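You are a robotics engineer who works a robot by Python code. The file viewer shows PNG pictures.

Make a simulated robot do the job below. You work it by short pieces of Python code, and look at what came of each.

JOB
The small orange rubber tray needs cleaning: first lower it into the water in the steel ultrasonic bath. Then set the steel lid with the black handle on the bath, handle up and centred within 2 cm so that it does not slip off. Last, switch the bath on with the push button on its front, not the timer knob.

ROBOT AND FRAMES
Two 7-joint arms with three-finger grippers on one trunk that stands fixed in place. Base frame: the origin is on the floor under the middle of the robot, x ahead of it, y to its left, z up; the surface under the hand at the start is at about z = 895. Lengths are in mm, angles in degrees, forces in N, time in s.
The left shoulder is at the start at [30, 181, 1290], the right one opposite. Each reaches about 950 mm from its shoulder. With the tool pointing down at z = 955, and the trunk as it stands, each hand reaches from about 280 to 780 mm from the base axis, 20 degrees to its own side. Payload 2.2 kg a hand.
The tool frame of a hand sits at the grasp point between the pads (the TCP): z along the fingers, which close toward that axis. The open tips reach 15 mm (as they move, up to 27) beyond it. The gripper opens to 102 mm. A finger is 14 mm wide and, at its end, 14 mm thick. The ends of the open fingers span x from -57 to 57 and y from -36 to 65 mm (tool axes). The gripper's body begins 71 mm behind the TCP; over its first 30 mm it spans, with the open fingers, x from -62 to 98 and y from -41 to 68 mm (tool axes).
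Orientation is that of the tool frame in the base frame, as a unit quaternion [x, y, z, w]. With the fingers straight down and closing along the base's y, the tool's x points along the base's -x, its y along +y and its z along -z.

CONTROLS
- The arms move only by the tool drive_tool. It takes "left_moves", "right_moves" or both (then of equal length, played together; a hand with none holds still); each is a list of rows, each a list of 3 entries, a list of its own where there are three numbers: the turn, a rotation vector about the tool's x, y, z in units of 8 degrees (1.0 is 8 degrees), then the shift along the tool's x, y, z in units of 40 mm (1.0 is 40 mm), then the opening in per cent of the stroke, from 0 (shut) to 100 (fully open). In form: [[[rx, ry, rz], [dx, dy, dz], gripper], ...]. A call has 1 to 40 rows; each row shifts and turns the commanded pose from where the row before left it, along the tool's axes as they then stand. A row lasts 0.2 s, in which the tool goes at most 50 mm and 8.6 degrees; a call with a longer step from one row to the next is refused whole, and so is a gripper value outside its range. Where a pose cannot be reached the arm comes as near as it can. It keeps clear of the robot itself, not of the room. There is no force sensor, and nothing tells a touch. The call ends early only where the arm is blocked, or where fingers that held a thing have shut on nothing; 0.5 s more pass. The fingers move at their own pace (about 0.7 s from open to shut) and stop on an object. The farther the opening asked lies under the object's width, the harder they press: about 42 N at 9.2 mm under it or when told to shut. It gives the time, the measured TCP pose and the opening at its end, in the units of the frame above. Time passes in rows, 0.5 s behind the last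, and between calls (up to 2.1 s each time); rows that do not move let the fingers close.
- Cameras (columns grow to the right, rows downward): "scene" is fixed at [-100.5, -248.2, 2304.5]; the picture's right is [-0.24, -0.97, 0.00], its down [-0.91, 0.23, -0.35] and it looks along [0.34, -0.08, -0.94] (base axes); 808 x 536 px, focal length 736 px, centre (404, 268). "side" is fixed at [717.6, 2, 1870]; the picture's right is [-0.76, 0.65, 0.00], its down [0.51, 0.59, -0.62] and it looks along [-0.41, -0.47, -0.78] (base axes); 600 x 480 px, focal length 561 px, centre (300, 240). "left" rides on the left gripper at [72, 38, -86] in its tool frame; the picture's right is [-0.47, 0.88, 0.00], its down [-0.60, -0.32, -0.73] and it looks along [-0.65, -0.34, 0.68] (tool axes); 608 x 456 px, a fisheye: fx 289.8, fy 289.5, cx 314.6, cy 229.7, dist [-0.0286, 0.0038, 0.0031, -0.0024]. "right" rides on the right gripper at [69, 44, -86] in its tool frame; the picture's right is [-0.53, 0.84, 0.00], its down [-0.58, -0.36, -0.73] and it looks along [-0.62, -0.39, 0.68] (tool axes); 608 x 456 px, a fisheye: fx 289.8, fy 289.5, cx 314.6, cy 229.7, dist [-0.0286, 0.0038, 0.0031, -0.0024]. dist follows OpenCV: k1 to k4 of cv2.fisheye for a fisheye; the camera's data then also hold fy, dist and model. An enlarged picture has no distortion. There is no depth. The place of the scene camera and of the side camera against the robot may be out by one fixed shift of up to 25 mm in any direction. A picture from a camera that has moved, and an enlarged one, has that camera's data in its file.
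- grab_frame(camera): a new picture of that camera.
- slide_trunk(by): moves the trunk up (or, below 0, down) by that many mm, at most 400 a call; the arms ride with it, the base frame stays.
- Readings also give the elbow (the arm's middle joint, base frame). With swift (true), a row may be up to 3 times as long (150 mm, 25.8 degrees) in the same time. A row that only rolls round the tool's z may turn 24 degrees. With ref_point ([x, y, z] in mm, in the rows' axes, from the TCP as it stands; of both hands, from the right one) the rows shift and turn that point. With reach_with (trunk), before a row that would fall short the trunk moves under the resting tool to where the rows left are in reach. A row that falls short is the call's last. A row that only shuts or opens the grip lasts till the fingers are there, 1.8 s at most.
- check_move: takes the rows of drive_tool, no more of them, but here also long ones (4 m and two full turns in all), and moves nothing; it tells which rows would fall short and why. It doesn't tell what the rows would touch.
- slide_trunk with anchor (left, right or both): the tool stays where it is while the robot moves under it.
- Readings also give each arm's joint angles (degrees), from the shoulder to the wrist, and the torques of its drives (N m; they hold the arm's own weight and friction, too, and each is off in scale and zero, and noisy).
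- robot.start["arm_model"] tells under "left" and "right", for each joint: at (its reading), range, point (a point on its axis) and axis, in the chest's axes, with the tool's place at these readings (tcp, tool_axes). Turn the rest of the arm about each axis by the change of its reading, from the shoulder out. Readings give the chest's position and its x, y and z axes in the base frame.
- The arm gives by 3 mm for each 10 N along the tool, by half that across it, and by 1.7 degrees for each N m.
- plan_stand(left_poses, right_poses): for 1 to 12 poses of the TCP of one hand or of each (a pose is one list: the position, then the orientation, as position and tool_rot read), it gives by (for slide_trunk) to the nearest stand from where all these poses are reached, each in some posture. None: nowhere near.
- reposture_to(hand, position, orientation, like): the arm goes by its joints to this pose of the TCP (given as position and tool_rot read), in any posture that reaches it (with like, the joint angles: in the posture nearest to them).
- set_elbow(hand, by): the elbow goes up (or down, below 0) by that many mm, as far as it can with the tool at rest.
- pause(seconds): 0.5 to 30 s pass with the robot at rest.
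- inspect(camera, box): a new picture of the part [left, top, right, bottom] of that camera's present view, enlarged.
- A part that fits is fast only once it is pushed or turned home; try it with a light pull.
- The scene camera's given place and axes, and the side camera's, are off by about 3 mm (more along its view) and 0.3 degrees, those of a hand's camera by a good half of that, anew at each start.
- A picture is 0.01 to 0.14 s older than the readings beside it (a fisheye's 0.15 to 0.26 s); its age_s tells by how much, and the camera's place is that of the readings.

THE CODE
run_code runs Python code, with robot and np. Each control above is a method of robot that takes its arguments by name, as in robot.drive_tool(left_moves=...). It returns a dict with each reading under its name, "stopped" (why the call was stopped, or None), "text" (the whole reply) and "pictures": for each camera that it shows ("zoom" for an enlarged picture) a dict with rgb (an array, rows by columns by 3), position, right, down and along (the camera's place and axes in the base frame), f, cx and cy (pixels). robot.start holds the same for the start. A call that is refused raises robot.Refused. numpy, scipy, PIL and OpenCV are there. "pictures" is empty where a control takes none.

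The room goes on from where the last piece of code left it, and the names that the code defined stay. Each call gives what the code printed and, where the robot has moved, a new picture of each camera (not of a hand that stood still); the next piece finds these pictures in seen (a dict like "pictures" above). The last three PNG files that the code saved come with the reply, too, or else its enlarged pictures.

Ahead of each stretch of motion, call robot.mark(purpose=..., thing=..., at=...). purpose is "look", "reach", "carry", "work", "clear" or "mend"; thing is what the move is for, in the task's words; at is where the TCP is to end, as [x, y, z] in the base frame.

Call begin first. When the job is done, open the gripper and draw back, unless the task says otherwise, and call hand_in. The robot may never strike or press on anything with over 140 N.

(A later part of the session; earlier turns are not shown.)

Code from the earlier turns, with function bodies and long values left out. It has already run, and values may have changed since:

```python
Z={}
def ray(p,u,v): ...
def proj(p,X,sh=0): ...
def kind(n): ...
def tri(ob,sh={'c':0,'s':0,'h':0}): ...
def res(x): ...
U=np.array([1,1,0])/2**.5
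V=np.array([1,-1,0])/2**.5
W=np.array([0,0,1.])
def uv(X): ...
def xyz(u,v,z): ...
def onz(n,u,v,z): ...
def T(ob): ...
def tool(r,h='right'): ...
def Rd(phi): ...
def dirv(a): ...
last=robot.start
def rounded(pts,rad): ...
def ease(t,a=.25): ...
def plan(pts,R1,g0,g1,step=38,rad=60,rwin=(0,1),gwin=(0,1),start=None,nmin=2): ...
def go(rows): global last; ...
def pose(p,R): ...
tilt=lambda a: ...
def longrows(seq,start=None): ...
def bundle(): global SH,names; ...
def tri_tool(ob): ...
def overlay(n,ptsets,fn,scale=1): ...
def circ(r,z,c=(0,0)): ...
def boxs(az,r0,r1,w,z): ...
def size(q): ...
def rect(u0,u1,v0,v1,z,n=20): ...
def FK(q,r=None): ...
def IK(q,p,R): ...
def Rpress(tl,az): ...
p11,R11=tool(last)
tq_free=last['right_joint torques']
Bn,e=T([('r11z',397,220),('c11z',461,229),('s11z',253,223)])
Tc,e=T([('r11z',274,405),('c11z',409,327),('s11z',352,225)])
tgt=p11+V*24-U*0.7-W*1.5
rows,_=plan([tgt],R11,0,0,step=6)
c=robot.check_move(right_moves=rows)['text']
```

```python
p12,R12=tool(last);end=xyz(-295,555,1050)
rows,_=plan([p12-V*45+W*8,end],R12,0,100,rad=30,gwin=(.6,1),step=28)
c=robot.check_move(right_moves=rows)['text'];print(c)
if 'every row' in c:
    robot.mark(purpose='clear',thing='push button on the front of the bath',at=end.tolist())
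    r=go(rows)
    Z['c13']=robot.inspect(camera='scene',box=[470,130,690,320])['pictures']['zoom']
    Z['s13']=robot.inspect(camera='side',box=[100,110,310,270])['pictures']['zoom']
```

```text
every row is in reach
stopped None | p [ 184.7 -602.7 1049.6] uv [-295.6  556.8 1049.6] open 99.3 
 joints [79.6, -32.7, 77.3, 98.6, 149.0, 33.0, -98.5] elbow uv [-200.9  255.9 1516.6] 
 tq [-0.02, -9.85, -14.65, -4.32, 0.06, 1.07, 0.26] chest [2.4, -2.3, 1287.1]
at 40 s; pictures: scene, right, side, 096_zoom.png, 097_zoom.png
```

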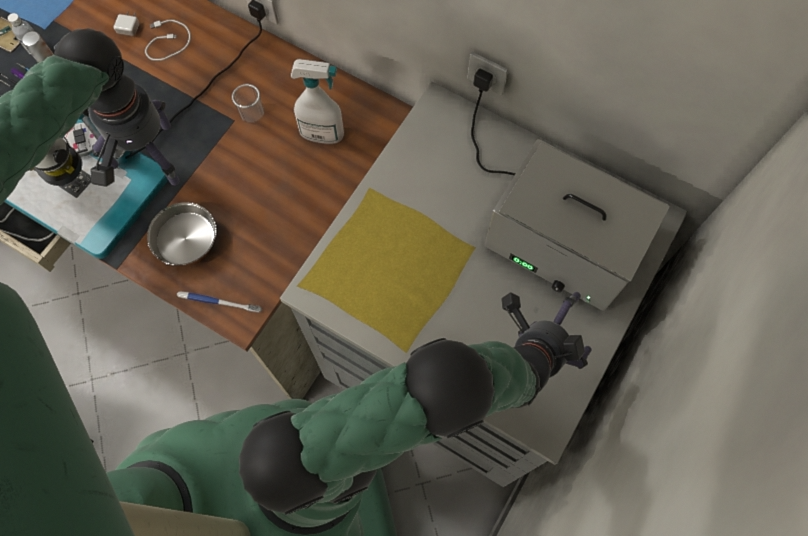

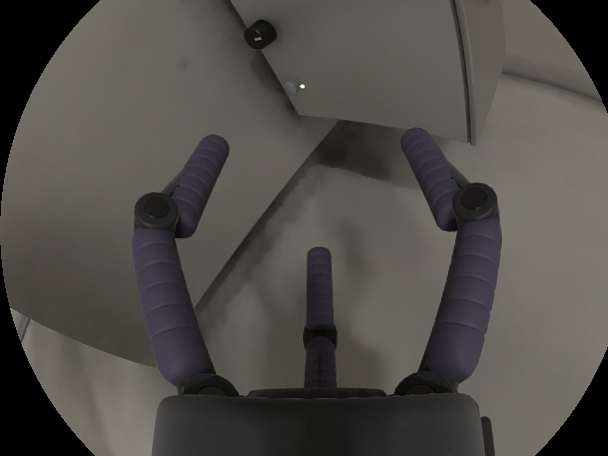

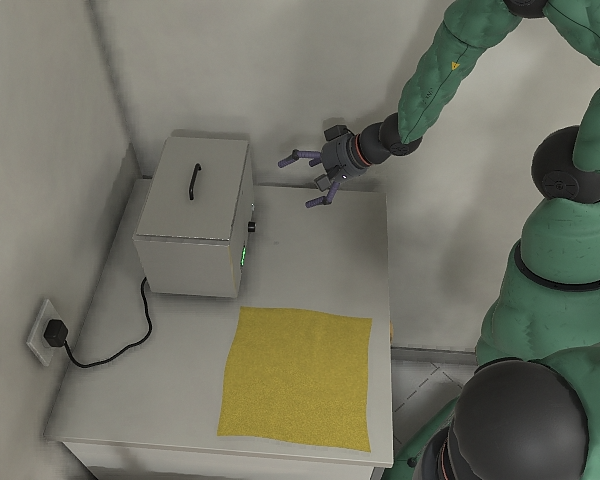

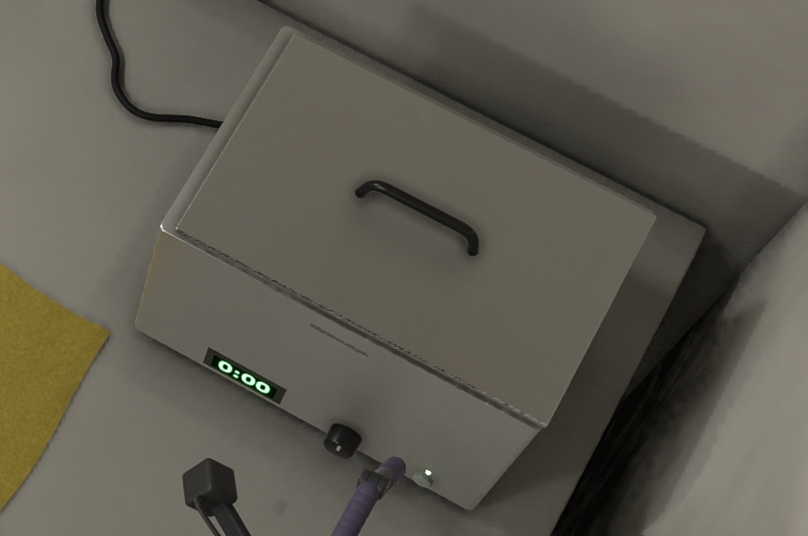

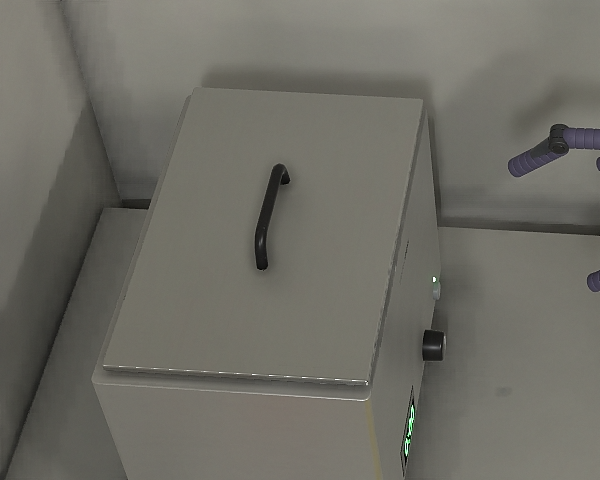

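Request:
hand_in()

```text
Handed in.
```

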